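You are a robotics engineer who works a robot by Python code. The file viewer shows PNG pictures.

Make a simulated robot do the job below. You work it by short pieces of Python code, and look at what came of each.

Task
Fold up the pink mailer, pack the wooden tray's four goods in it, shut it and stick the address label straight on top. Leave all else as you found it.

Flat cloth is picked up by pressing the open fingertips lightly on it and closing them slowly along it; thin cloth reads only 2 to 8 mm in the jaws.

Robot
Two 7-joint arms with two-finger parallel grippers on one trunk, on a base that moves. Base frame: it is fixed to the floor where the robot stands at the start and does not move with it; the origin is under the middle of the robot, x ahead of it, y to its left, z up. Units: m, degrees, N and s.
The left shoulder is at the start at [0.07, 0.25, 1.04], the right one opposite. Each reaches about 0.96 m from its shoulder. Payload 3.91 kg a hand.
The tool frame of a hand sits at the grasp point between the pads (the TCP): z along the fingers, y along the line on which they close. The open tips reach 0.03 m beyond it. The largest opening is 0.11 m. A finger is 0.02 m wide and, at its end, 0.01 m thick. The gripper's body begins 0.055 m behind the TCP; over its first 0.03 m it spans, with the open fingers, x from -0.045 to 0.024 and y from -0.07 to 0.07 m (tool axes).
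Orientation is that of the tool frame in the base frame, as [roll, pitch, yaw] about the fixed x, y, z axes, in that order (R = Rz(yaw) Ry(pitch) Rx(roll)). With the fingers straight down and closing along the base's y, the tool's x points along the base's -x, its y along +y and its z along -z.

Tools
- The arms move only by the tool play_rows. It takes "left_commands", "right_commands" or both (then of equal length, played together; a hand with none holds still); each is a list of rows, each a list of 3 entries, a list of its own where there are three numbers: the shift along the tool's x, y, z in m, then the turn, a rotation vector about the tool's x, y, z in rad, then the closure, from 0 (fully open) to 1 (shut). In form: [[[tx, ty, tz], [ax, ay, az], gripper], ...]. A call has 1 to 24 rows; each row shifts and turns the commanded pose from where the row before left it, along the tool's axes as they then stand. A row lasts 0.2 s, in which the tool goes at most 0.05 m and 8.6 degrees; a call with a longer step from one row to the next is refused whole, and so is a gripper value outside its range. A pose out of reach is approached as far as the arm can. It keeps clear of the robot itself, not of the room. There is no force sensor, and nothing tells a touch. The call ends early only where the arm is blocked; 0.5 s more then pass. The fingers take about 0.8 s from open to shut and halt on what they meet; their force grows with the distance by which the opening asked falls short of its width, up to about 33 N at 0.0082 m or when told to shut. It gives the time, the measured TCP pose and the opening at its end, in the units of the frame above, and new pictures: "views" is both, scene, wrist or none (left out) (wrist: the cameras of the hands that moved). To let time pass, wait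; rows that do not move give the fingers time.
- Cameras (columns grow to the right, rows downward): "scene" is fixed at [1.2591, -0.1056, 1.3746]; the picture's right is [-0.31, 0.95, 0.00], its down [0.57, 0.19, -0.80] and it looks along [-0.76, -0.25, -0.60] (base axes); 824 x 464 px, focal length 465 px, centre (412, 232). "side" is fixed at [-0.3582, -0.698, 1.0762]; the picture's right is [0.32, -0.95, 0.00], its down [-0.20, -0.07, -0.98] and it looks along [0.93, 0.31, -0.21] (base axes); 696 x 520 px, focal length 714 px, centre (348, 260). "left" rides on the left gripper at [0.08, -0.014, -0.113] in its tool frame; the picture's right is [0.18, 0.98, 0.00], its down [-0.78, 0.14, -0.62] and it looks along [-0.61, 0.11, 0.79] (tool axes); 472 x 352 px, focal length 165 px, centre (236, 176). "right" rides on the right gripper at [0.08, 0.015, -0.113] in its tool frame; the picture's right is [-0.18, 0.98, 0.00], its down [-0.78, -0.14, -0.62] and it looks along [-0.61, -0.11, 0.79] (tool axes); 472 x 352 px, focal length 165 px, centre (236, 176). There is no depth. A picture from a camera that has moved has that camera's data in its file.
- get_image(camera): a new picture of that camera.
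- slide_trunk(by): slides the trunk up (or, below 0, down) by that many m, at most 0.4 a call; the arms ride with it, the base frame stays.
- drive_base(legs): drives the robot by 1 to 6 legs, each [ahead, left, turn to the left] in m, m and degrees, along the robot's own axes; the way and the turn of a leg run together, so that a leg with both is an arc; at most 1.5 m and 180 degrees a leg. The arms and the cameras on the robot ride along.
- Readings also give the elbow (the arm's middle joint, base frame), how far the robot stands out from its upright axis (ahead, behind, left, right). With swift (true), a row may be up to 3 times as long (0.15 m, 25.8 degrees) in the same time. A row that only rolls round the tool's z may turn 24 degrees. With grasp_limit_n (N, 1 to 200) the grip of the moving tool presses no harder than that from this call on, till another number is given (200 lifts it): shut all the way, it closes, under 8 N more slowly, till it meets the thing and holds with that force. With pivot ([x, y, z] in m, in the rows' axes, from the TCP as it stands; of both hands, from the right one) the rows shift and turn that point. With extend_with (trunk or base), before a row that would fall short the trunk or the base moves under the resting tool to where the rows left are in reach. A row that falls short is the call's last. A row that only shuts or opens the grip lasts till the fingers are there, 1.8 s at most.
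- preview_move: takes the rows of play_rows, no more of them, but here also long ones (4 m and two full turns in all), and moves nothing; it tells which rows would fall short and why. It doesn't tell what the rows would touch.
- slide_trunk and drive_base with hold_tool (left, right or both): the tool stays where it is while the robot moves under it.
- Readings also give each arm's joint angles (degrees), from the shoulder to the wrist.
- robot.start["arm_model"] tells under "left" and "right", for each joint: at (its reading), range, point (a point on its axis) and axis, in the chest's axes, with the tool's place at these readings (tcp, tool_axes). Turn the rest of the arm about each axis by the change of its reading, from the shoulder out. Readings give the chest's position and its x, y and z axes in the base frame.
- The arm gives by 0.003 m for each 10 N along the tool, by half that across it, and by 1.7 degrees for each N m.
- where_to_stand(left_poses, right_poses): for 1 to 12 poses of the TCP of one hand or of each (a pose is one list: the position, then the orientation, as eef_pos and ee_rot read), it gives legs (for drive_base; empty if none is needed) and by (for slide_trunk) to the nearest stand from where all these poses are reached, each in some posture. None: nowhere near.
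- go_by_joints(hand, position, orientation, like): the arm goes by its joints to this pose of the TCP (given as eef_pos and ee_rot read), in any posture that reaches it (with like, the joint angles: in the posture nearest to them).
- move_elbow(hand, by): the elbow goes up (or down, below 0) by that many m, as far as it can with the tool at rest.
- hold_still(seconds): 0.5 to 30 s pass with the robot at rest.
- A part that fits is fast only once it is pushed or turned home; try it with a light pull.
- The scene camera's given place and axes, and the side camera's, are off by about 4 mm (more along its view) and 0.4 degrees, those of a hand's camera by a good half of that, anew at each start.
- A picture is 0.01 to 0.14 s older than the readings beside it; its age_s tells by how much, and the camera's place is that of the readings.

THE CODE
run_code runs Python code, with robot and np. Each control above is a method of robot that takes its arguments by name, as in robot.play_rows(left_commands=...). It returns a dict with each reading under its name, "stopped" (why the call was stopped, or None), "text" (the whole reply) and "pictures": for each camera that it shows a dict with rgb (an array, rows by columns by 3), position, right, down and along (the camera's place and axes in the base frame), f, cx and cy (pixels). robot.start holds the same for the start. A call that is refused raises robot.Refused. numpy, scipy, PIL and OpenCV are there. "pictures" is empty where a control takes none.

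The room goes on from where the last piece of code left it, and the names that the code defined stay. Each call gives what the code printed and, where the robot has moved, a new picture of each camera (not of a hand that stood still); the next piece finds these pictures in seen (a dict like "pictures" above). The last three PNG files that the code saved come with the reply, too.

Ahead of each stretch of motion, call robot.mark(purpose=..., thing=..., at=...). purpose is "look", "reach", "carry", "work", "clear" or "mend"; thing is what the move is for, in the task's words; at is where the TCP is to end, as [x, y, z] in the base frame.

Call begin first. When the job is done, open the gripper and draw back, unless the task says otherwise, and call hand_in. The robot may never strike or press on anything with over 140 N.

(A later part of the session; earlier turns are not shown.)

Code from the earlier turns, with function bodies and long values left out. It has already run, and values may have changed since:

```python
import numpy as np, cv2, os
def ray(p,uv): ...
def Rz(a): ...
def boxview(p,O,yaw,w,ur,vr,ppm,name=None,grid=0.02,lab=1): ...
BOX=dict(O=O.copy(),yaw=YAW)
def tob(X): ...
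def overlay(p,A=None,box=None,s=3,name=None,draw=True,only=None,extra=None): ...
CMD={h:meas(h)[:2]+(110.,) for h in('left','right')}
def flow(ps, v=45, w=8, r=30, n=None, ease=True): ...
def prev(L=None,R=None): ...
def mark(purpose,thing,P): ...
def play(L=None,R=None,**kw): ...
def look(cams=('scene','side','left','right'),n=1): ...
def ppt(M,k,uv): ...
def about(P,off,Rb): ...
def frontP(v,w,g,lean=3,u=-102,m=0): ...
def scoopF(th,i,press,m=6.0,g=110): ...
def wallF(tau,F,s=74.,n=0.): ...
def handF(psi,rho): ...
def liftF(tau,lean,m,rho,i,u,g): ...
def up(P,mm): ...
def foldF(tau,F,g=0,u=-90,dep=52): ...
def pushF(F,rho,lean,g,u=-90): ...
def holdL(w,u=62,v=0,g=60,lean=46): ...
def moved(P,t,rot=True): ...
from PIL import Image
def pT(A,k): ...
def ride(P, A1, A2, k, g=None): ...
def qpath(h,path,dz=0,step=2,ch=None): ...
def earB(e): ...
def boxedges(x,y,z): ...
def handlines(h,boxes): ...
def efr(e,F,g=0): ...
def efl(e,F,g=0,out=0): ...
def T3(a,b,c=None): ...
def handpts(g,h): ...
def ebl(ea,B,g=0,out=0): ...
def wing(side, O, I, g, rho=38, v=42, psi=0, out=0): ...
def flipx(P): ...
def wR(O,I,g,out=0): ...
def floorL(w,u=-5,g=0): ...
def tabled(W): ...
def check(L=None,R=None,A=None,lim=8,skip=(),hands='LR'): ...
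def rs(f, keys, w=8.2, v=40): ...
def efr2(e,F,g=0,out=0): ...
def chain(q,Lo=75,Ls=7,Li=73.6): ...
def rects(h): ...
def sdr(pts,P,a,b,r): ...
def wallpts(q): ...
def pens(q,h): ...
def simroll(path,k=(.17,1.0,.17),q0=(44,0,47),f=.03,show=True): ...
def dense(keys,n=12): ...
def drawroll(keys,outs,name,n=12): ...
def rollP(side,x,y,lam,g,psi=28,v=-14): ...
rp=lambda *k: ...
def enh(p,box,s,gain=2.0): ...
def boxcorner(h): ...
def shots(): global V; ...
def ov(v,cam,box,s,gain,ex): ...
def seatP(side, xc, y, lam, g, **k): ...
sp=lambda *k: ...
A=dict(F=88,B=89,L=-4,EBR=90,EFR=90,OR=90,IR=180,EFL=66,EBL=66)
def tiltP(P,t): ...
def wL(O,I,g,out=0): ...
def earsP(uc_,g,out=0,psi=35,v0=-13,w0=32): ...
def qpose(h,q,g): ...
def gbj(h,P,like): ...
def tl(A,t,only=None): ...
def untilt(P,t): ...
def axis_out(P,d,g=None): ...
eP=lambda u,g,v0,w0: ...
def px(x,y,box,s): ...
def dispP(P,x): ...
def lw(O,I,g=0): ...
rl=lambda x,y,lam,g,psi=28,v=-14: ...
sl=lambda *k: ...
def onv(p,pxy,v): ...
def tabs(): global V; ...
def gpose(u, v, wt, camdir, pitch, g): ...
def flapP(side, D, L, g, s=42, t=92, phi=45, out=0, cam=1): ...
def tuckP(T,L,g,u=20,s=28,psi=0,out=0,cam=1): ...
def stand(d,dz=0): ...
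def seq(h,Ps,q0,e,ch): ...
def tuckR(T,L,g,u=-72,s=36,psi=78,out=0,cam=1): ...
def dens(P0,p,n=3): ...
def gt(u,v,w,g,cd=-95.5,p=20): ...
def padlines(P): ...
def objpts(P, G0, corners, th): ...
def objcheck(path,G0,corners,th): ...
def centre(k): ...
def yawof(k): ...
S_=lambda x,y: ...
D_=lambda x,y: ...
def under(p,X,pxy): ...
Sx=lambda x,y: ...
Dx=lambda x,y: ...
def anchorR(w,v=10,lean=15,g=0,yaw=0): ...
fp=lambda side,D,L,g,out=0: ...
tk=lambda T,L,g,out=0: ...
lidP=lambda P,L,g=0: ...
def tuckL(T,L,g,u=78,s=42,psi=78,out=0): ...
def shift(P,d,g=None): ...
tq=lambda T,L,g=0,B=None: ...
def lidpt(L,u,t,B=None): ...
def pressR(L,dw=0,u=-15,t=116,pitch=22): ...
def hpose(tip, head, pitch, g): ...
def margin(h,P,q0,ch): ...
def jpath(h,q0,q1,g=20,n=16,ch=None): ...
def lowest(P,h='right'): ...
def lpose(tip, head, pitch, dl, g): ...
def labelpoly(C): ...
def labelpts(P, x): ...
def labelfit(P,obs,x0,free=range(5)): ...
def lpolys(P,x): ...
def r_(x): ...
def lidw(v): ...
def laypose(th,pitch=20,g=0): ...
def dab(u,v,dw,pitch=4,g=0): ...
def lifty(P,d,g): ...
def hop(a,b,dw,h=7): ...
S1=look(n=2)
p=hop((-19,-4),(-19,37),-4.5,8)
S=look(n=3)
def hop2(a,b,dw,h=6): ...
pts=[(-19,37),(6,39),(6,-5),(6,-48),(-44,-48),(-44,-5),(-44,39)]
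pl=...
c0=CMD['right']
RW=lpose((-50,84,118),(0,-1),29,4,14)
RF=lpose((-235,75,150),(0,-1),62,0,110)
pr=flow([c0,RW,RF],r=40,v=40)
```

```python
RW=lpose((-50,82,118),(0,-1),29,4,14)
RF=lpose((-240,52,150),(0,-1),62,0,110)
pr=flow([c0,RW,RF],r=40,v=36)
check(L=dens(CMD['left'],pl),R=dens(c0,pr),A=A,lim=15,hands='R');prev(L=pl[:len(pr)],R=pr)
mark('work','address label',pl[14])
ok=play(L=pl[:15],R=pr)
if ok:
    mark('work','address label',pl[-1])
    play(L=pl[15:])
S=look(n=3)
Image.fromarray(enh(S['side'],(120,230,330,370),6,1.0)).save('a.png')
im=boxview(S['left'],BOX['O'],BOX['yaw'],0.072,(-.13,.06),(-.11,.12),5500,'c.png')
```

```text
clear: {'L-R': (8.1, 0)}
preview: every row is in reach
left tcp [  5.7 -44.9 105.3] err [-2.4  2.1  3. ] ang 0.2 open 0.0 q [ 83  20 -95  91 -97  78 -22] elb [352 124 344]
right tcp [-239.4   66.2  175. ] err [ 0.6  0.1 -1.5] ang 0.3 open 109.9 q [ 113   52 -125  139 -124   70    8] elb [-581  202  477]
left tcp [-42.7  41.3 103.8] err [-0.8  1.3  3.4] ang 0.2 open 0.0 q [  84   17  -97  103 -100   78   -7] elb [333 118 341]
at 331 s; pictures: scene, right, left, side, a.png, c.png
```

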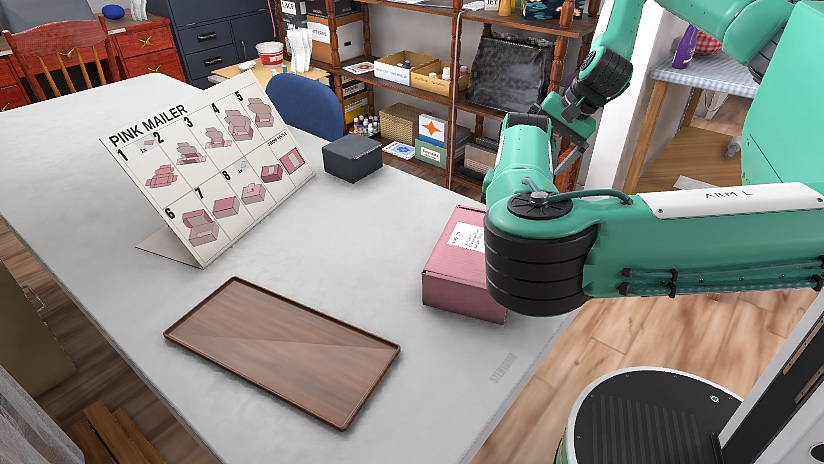

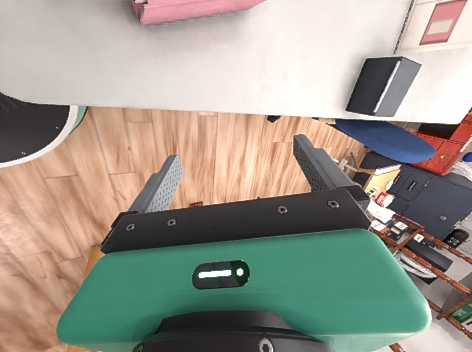

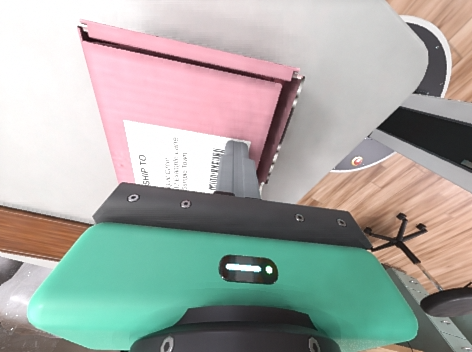

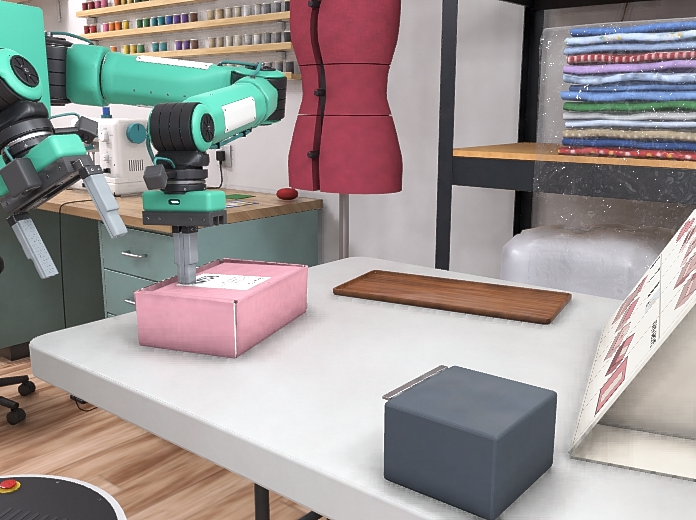

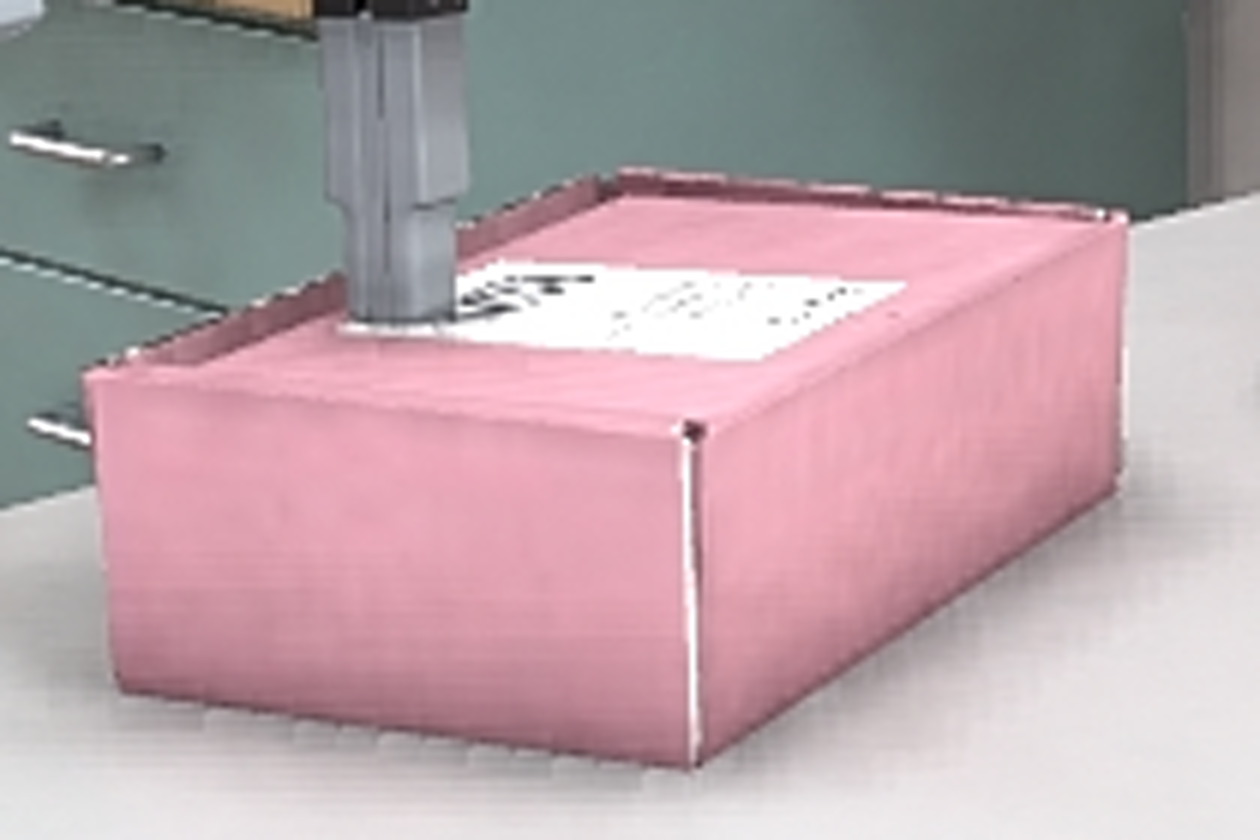

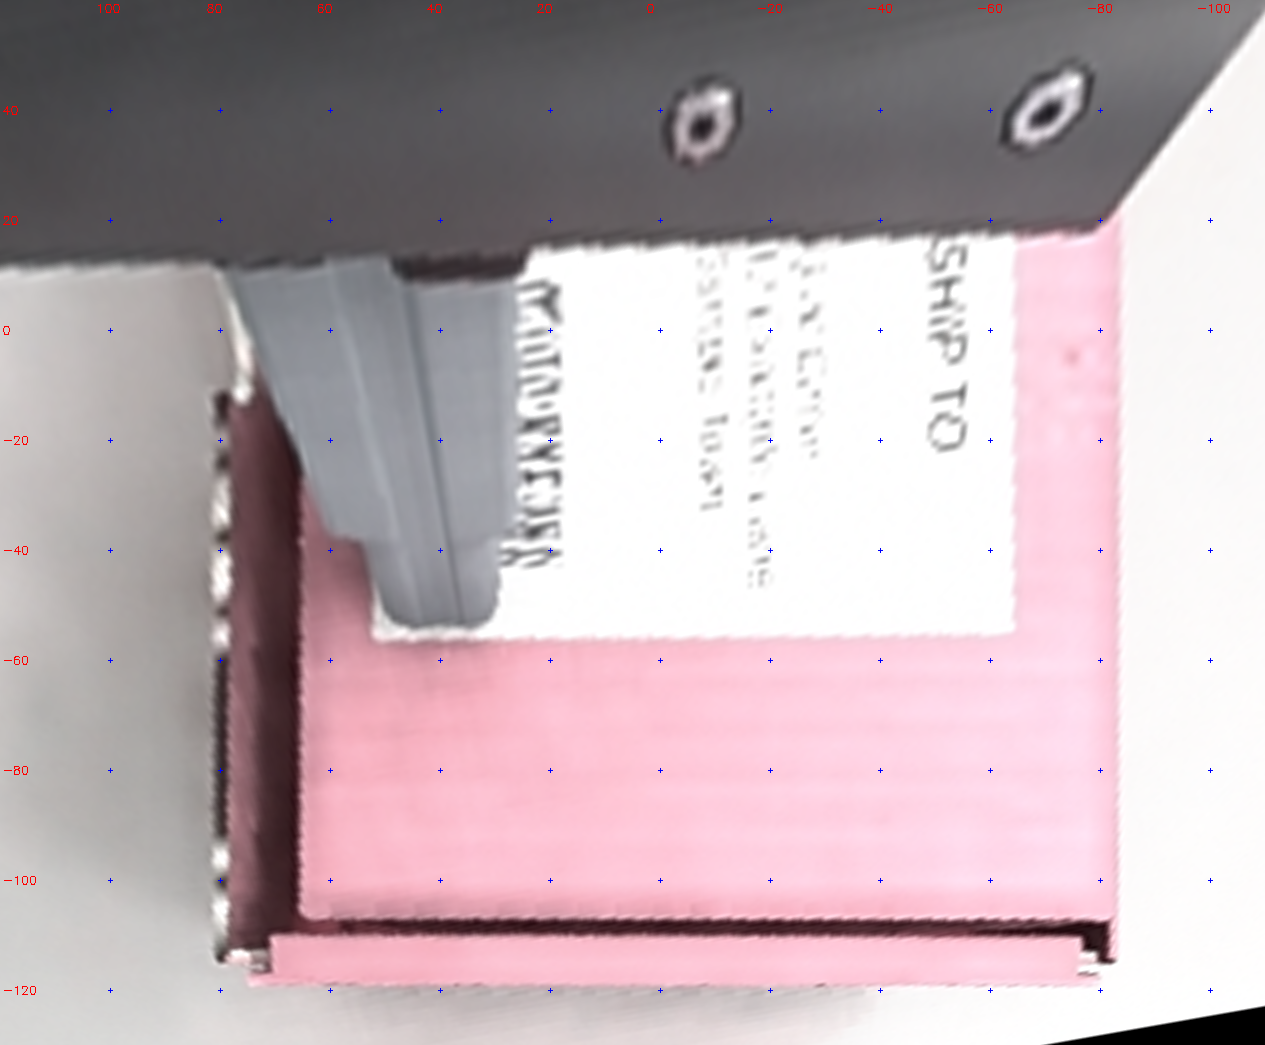

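```python
LF=gpose(190,85,175,180,48,110)
pl=flow([CMD['left'],dab(-36,41,45,8,6),LF],r=45,v=40)
qpath('left',pl,step=3);prev(L=pl);check(L=dens(CMD['left'],pl)[3:],A=A,lim=15,hands='L')
mark('clear','pink mailer',LF)
play(L=pl)
S=look(n=4)
Image.fromarray(enh(S['side'],(120,230,330,370),6,1.0)).save('a.png')
Image.fromarray(enh(S['scene'],(400,190,560,340),7,1.0)).save('b.png')
Image.fromarray(enh(S['left'],(60,0,360,220),5,1.0)).save('c.png')
```

```text
0 [ 84  19 -95 104 -99  79  -8] err 0.0 [342 118 341]
3 [ 82  40 -87 116 -91  69 -19] err 0.0 [470 192 342]
6 [ 77  62 -82 119 -71  59 -44] err 0.0 [564 314 342]
8 [ 72  71 -77 117 -58  59 -60] err 0.0 [587 372 342]
preview: every row is in reach
clear: {'L-R': (51.2, 0)}
left tcp [213.6  85.5 204. ] err [1.3 0.5 1.5] ang 0.2 open 110.2 q [ 69  71 -74 117 -58  60 -60] elb [588 376 340]
at 334 s; pictures: scene, left, side, a.png, b.png, c.png
```

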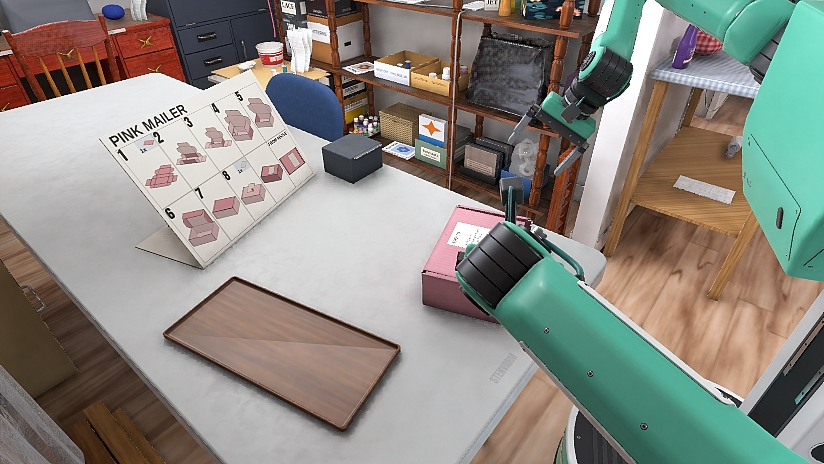

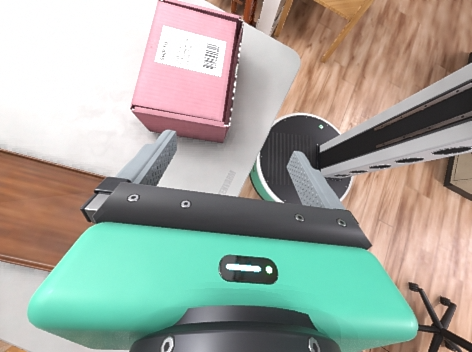

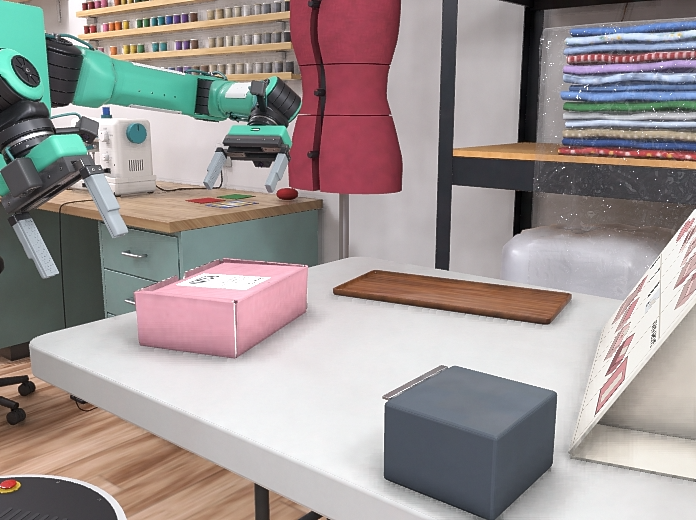

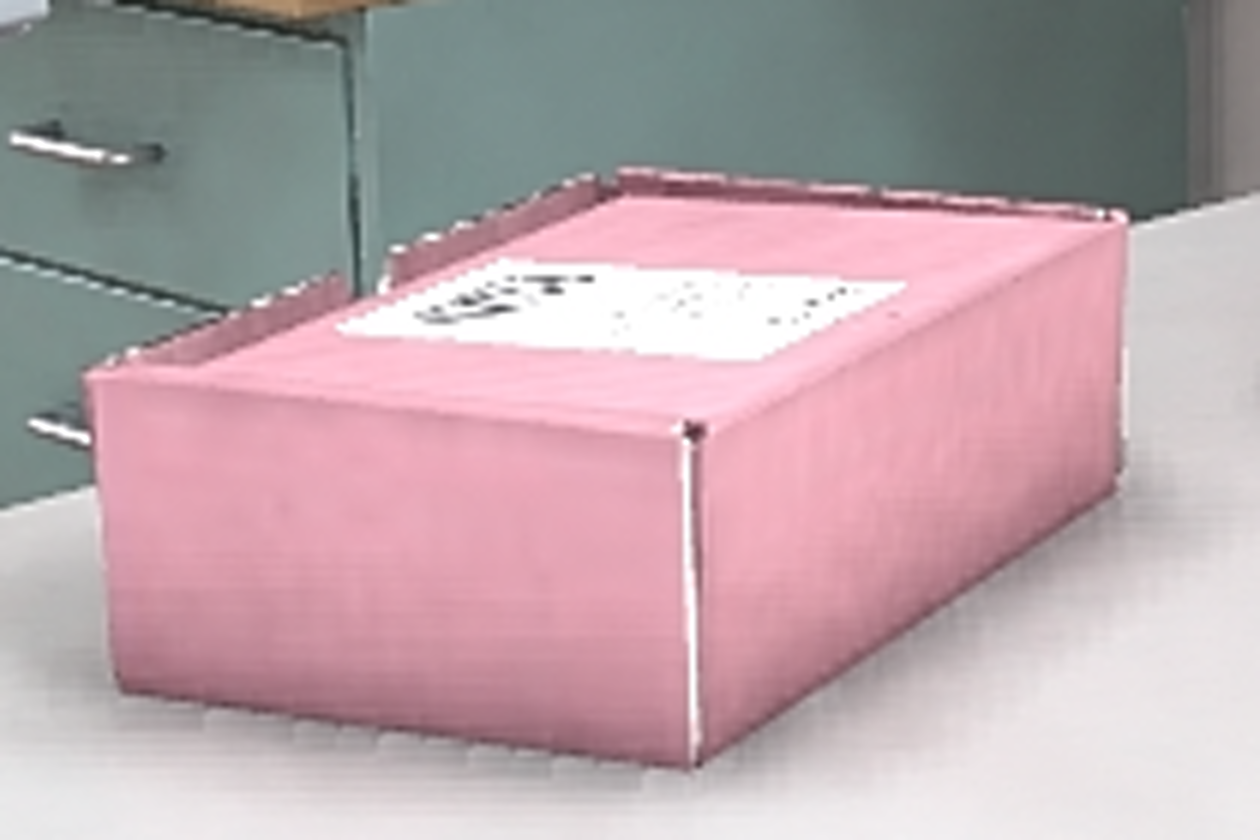

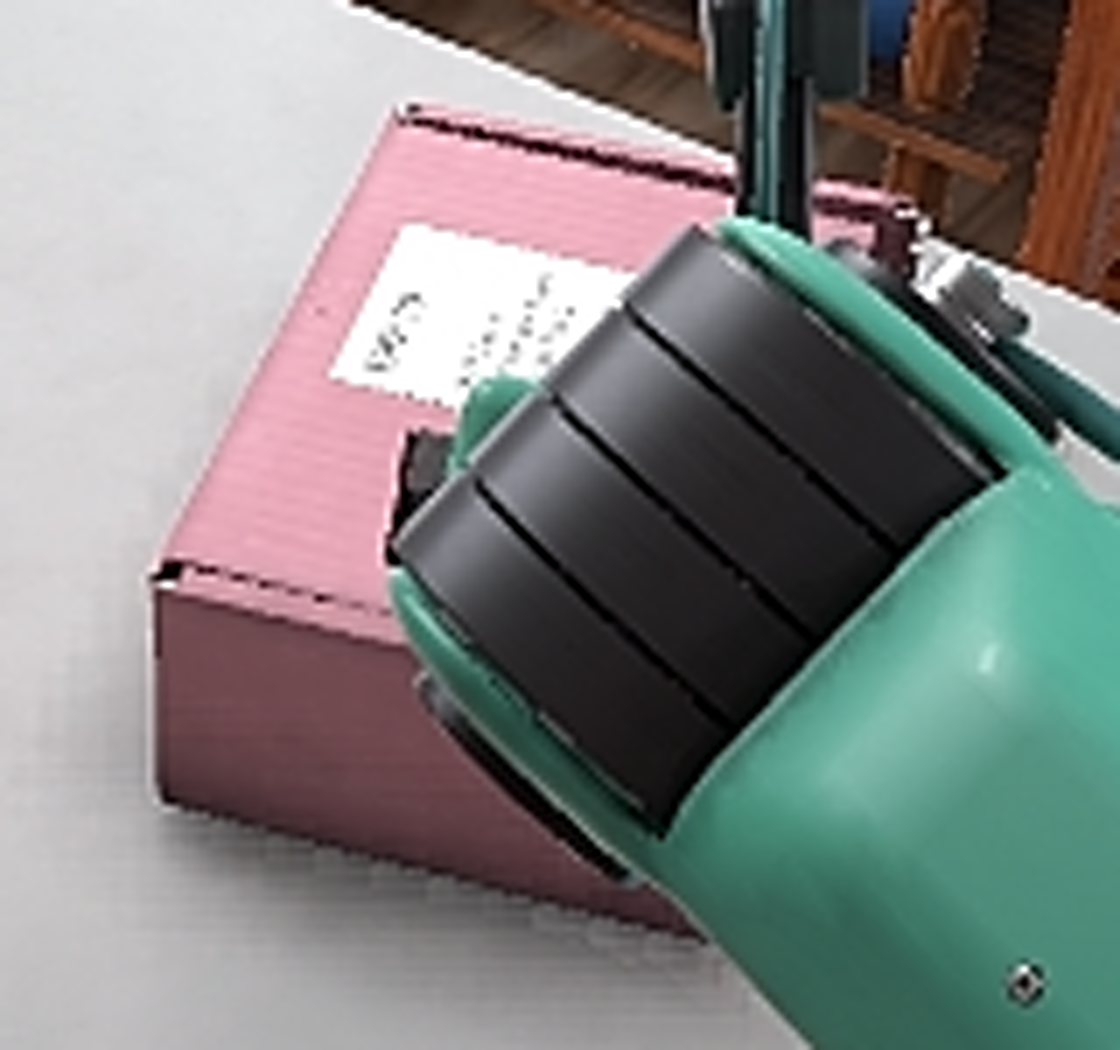

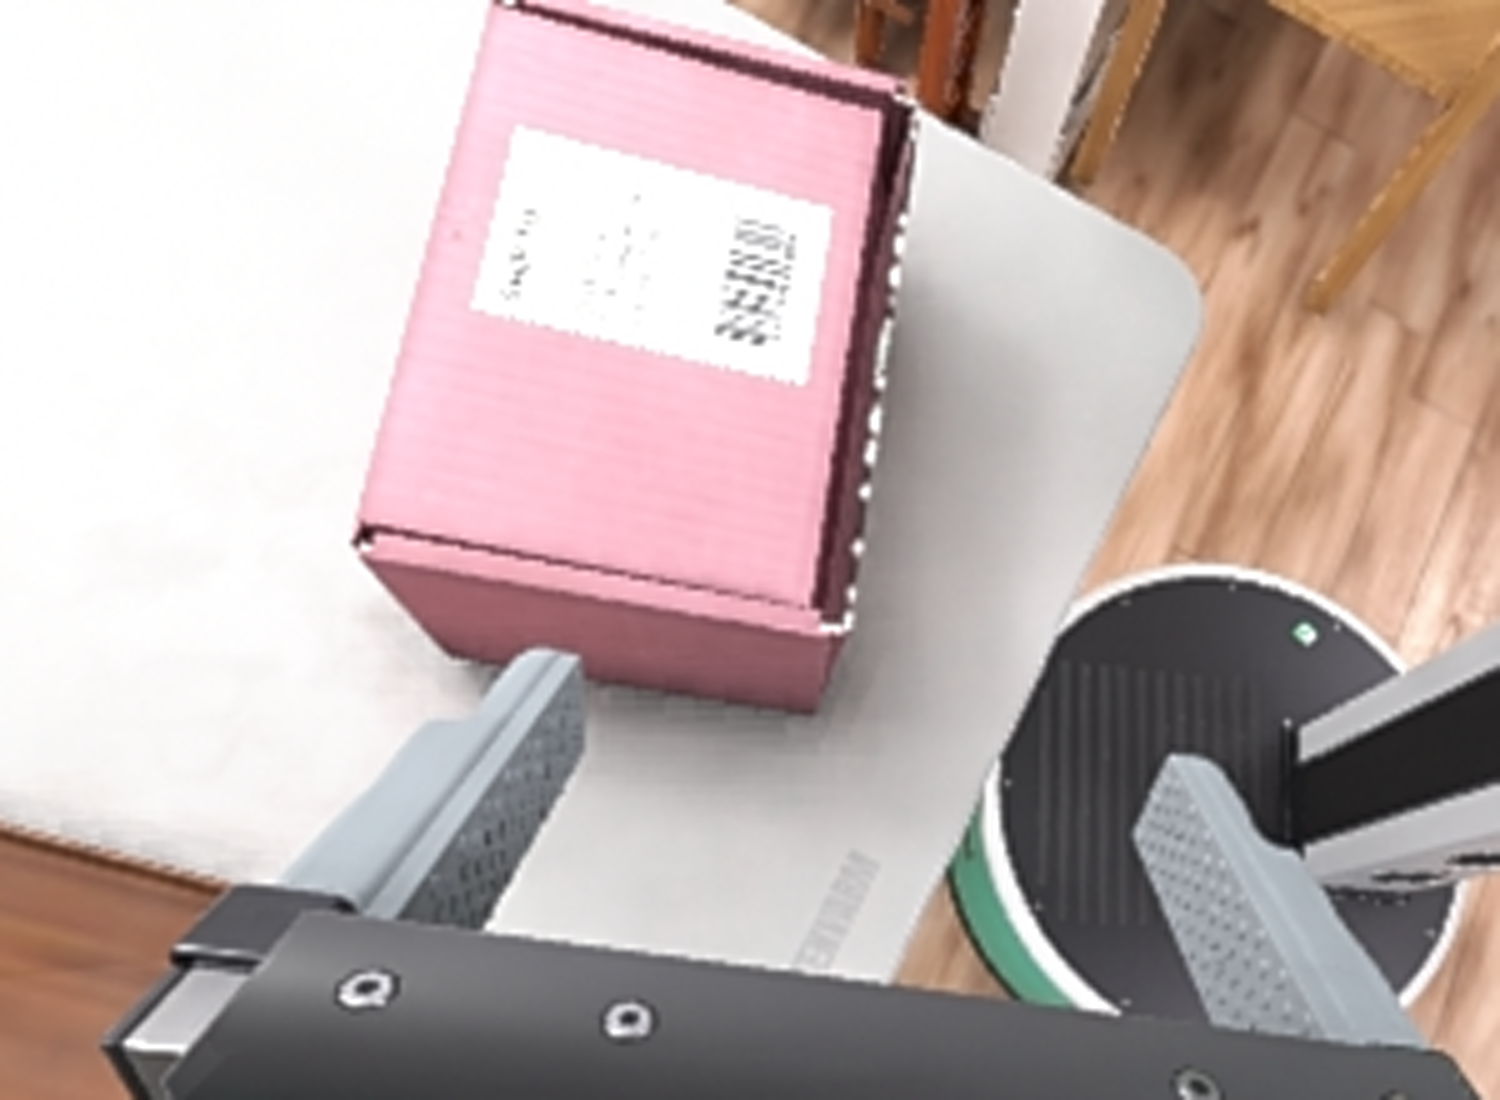

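```python
S=look(n=8)
Image.fromarray(overlay(S['side'],A,box=(120,240,330,370),s=7,only=['L','B','F','OR'])).save('a.png')
im=boxview(S['left'],BOX['O'],BOX['yaw'],0.073,(-.135,.135),(-.11,.11),5000,'b.png')
Image.fromarray(overlay(S['left'],A,box=(120,0,260,150),s=9,only=['L','B','F','OL'])).save('c.png')
```

```text
at 334 s; pictures: a.png, b.png, c.png
```

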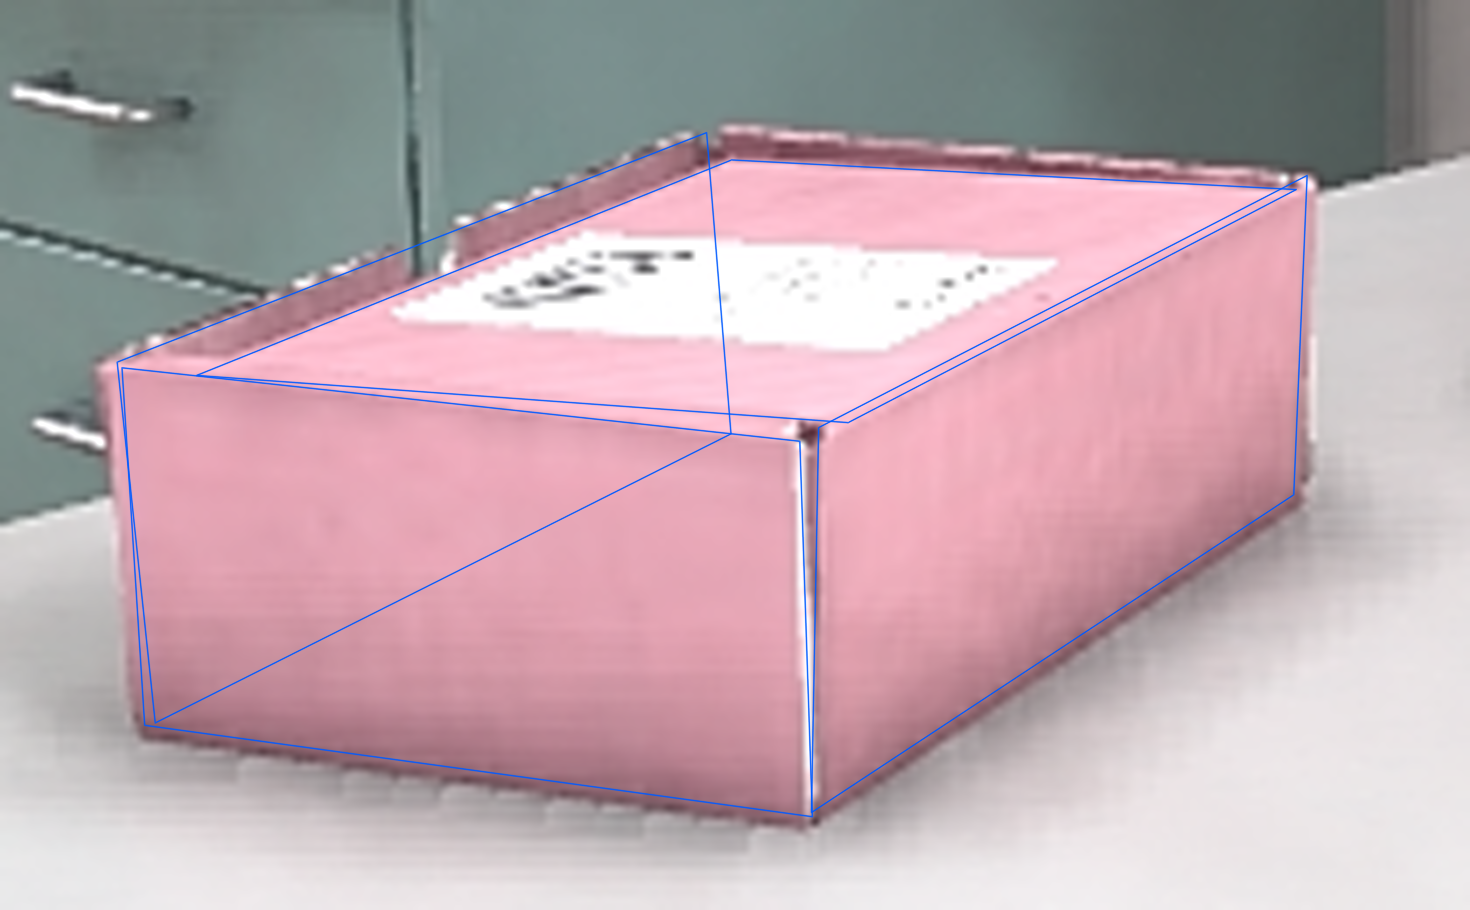

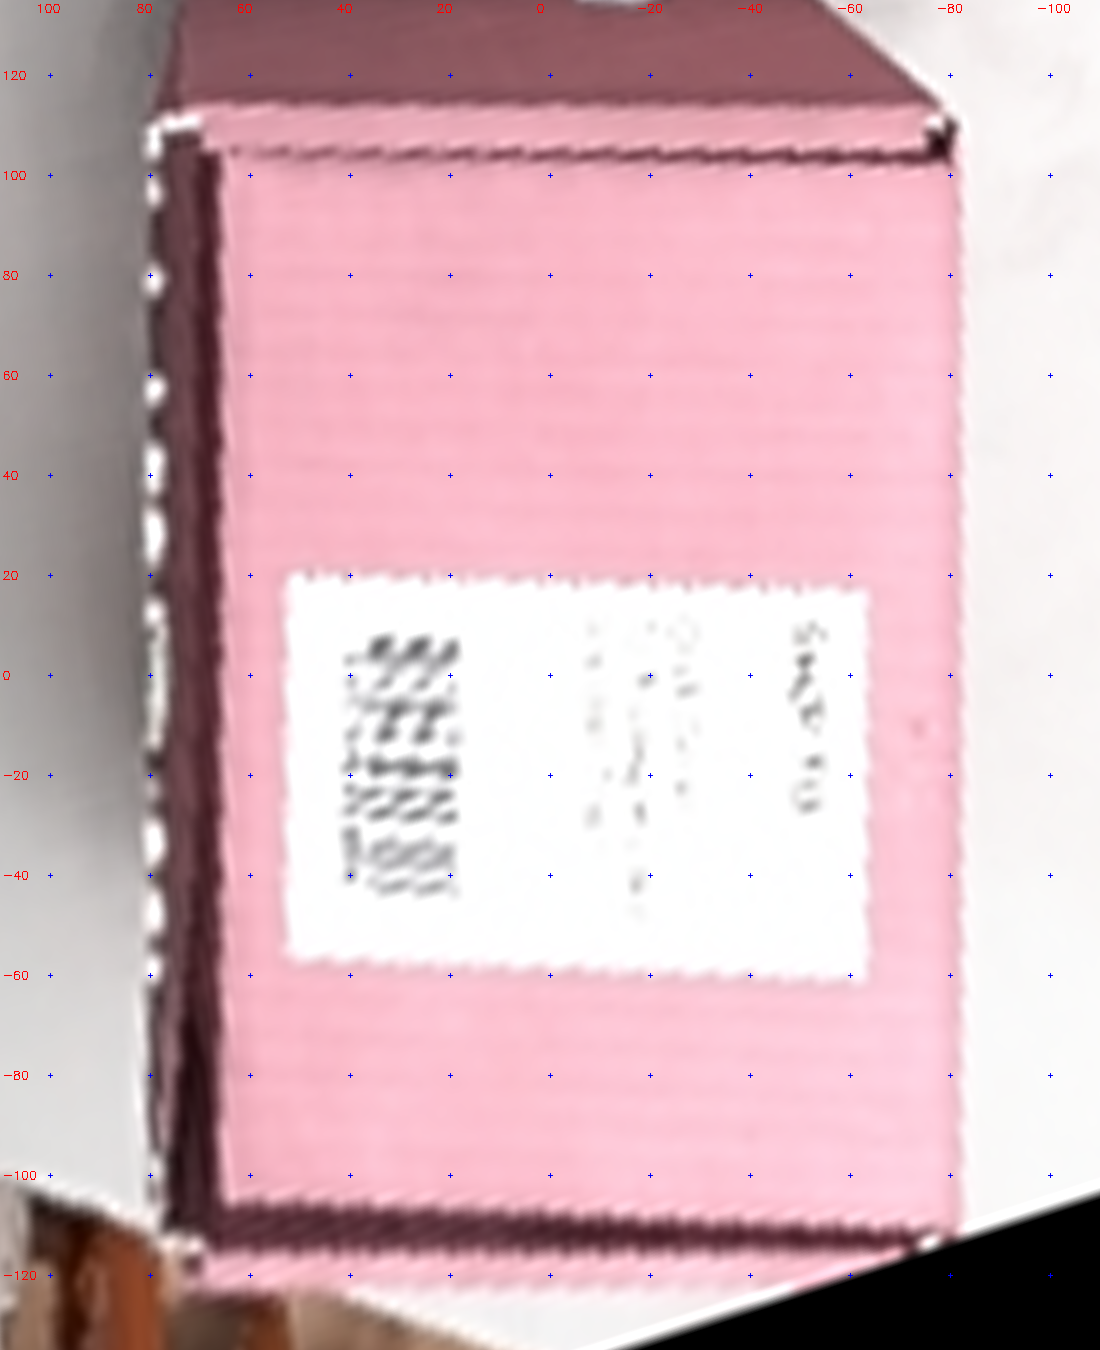

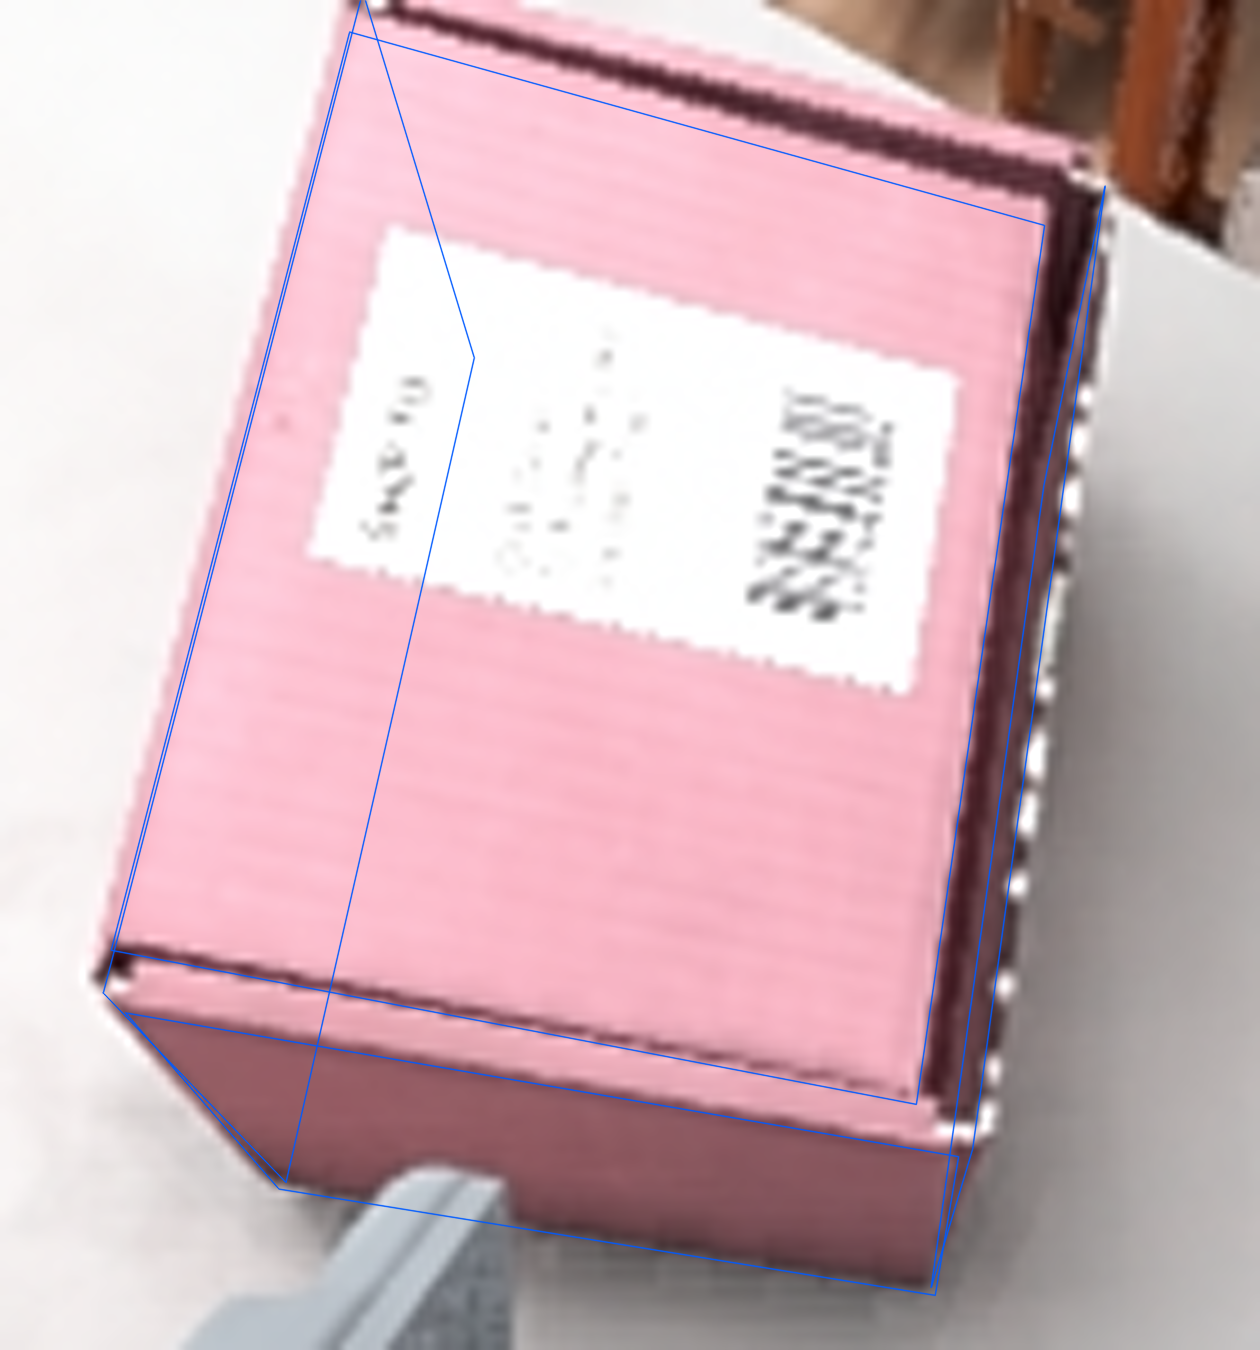

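```python
st=robot.start['pictures']
Image.fromarray(np.vstack([st['scene']['rgb'],S['scene']['rgb']])).save('a.png')
Image.fromarray(np.hstack([st['side']['rgb'],S['side']['rgb']])).save('b.png')
def onlid(p,uv):
    o,d=ray(p,uv);o=tob(o);d=d@Rz(BOX['yaw']);t=(lidw(o[1])+.8-o[2])/(d[2]+0.033*d[1]);return o+d*t
bx=(120,0,260,150)
Q=np.array([onlid(S['left'],px(x,y,bx,9)) for x,y in[(306,555),(390,225),(961,377),(911,694)]]);print(np.round(Q,1))
m=Q[2]+Q[3]-Q[0]-Q[1];print('label turn',np.degrees(np.arctan2(-m[0],m[1])),'centre',Q.mean(0))
for nm,bb in{'dispenser':(318,150,385,186),'card':(100,70,320,270),'tray':(160,330,400,435)}.items():
    g=lambda im:cv2.Laplacian(cv2.GaussianBlur(cv2.cvtColor(im[bb[1]:bb[3],bb[0]:bb[2]],cv2.COLOR_RGB2GRAY).astype(np.float32),(0,0),1),cv2.CV_32F)
    print(nm,cv2.phaseCorrelate(g(st['scene']['rgb']),g(S['scene']['rgb'])))
```

```text
[[ 19.  -62.3  75.4]
 [-58.3 -61.8  75.4]
 [-57.9  53.1  71.6]
 [ 18.8  52.9  71.6]]
label turn -0.04696025040013143 centre [-19.5982  -4.549   73.5431]
dispenser ((-0.00042344777059355465, 0.009378365320017679), 0.6852282013422177)
card ((0.5203006444415195, -0.0075604336196448685), 0.9912428119659423)
tray ((-0.46487065644979, -0.4308508507663831), 0.4443826116161582)
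at 334 s; pictures: a.png, b.png
```

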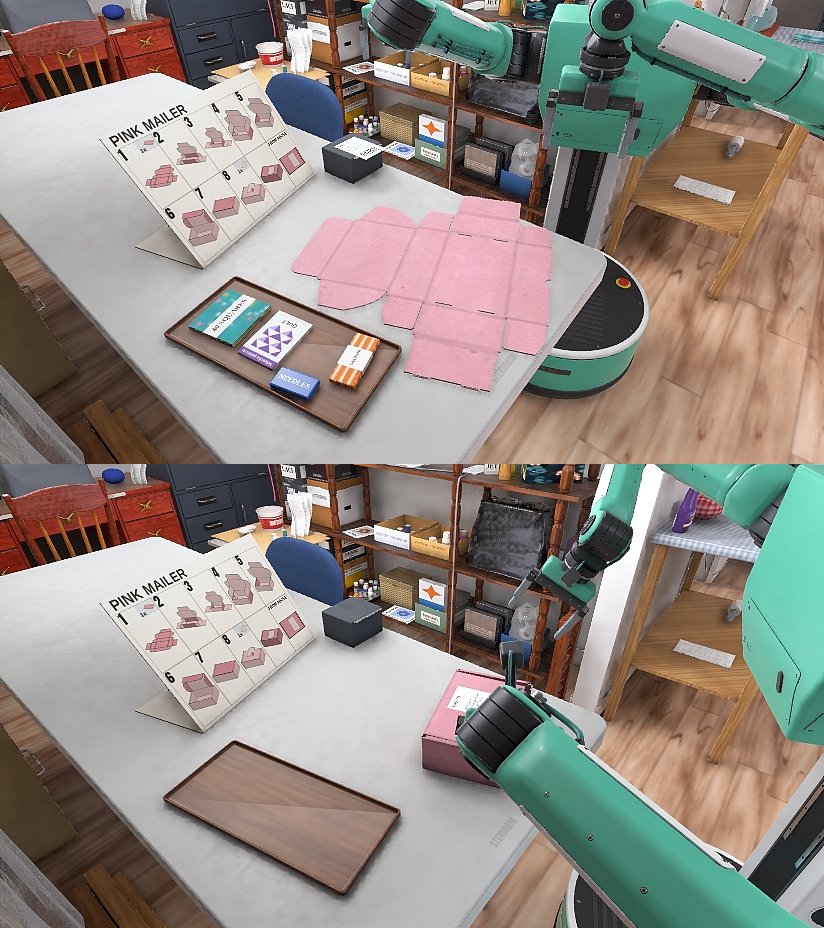

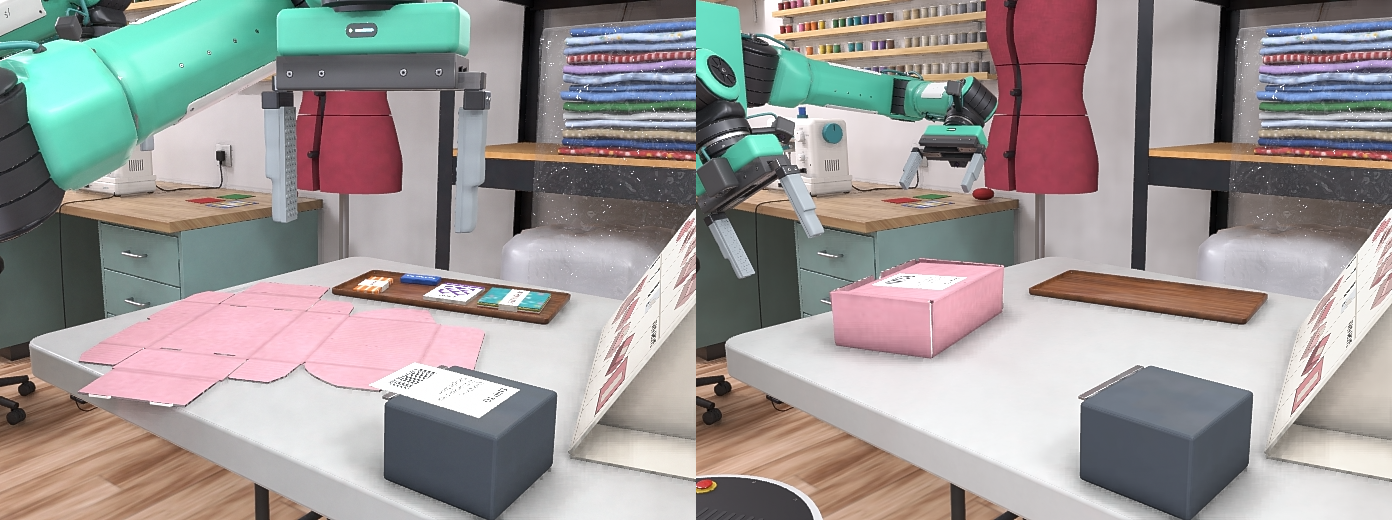

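Request:
hand_in()

```text
Handed in.
```

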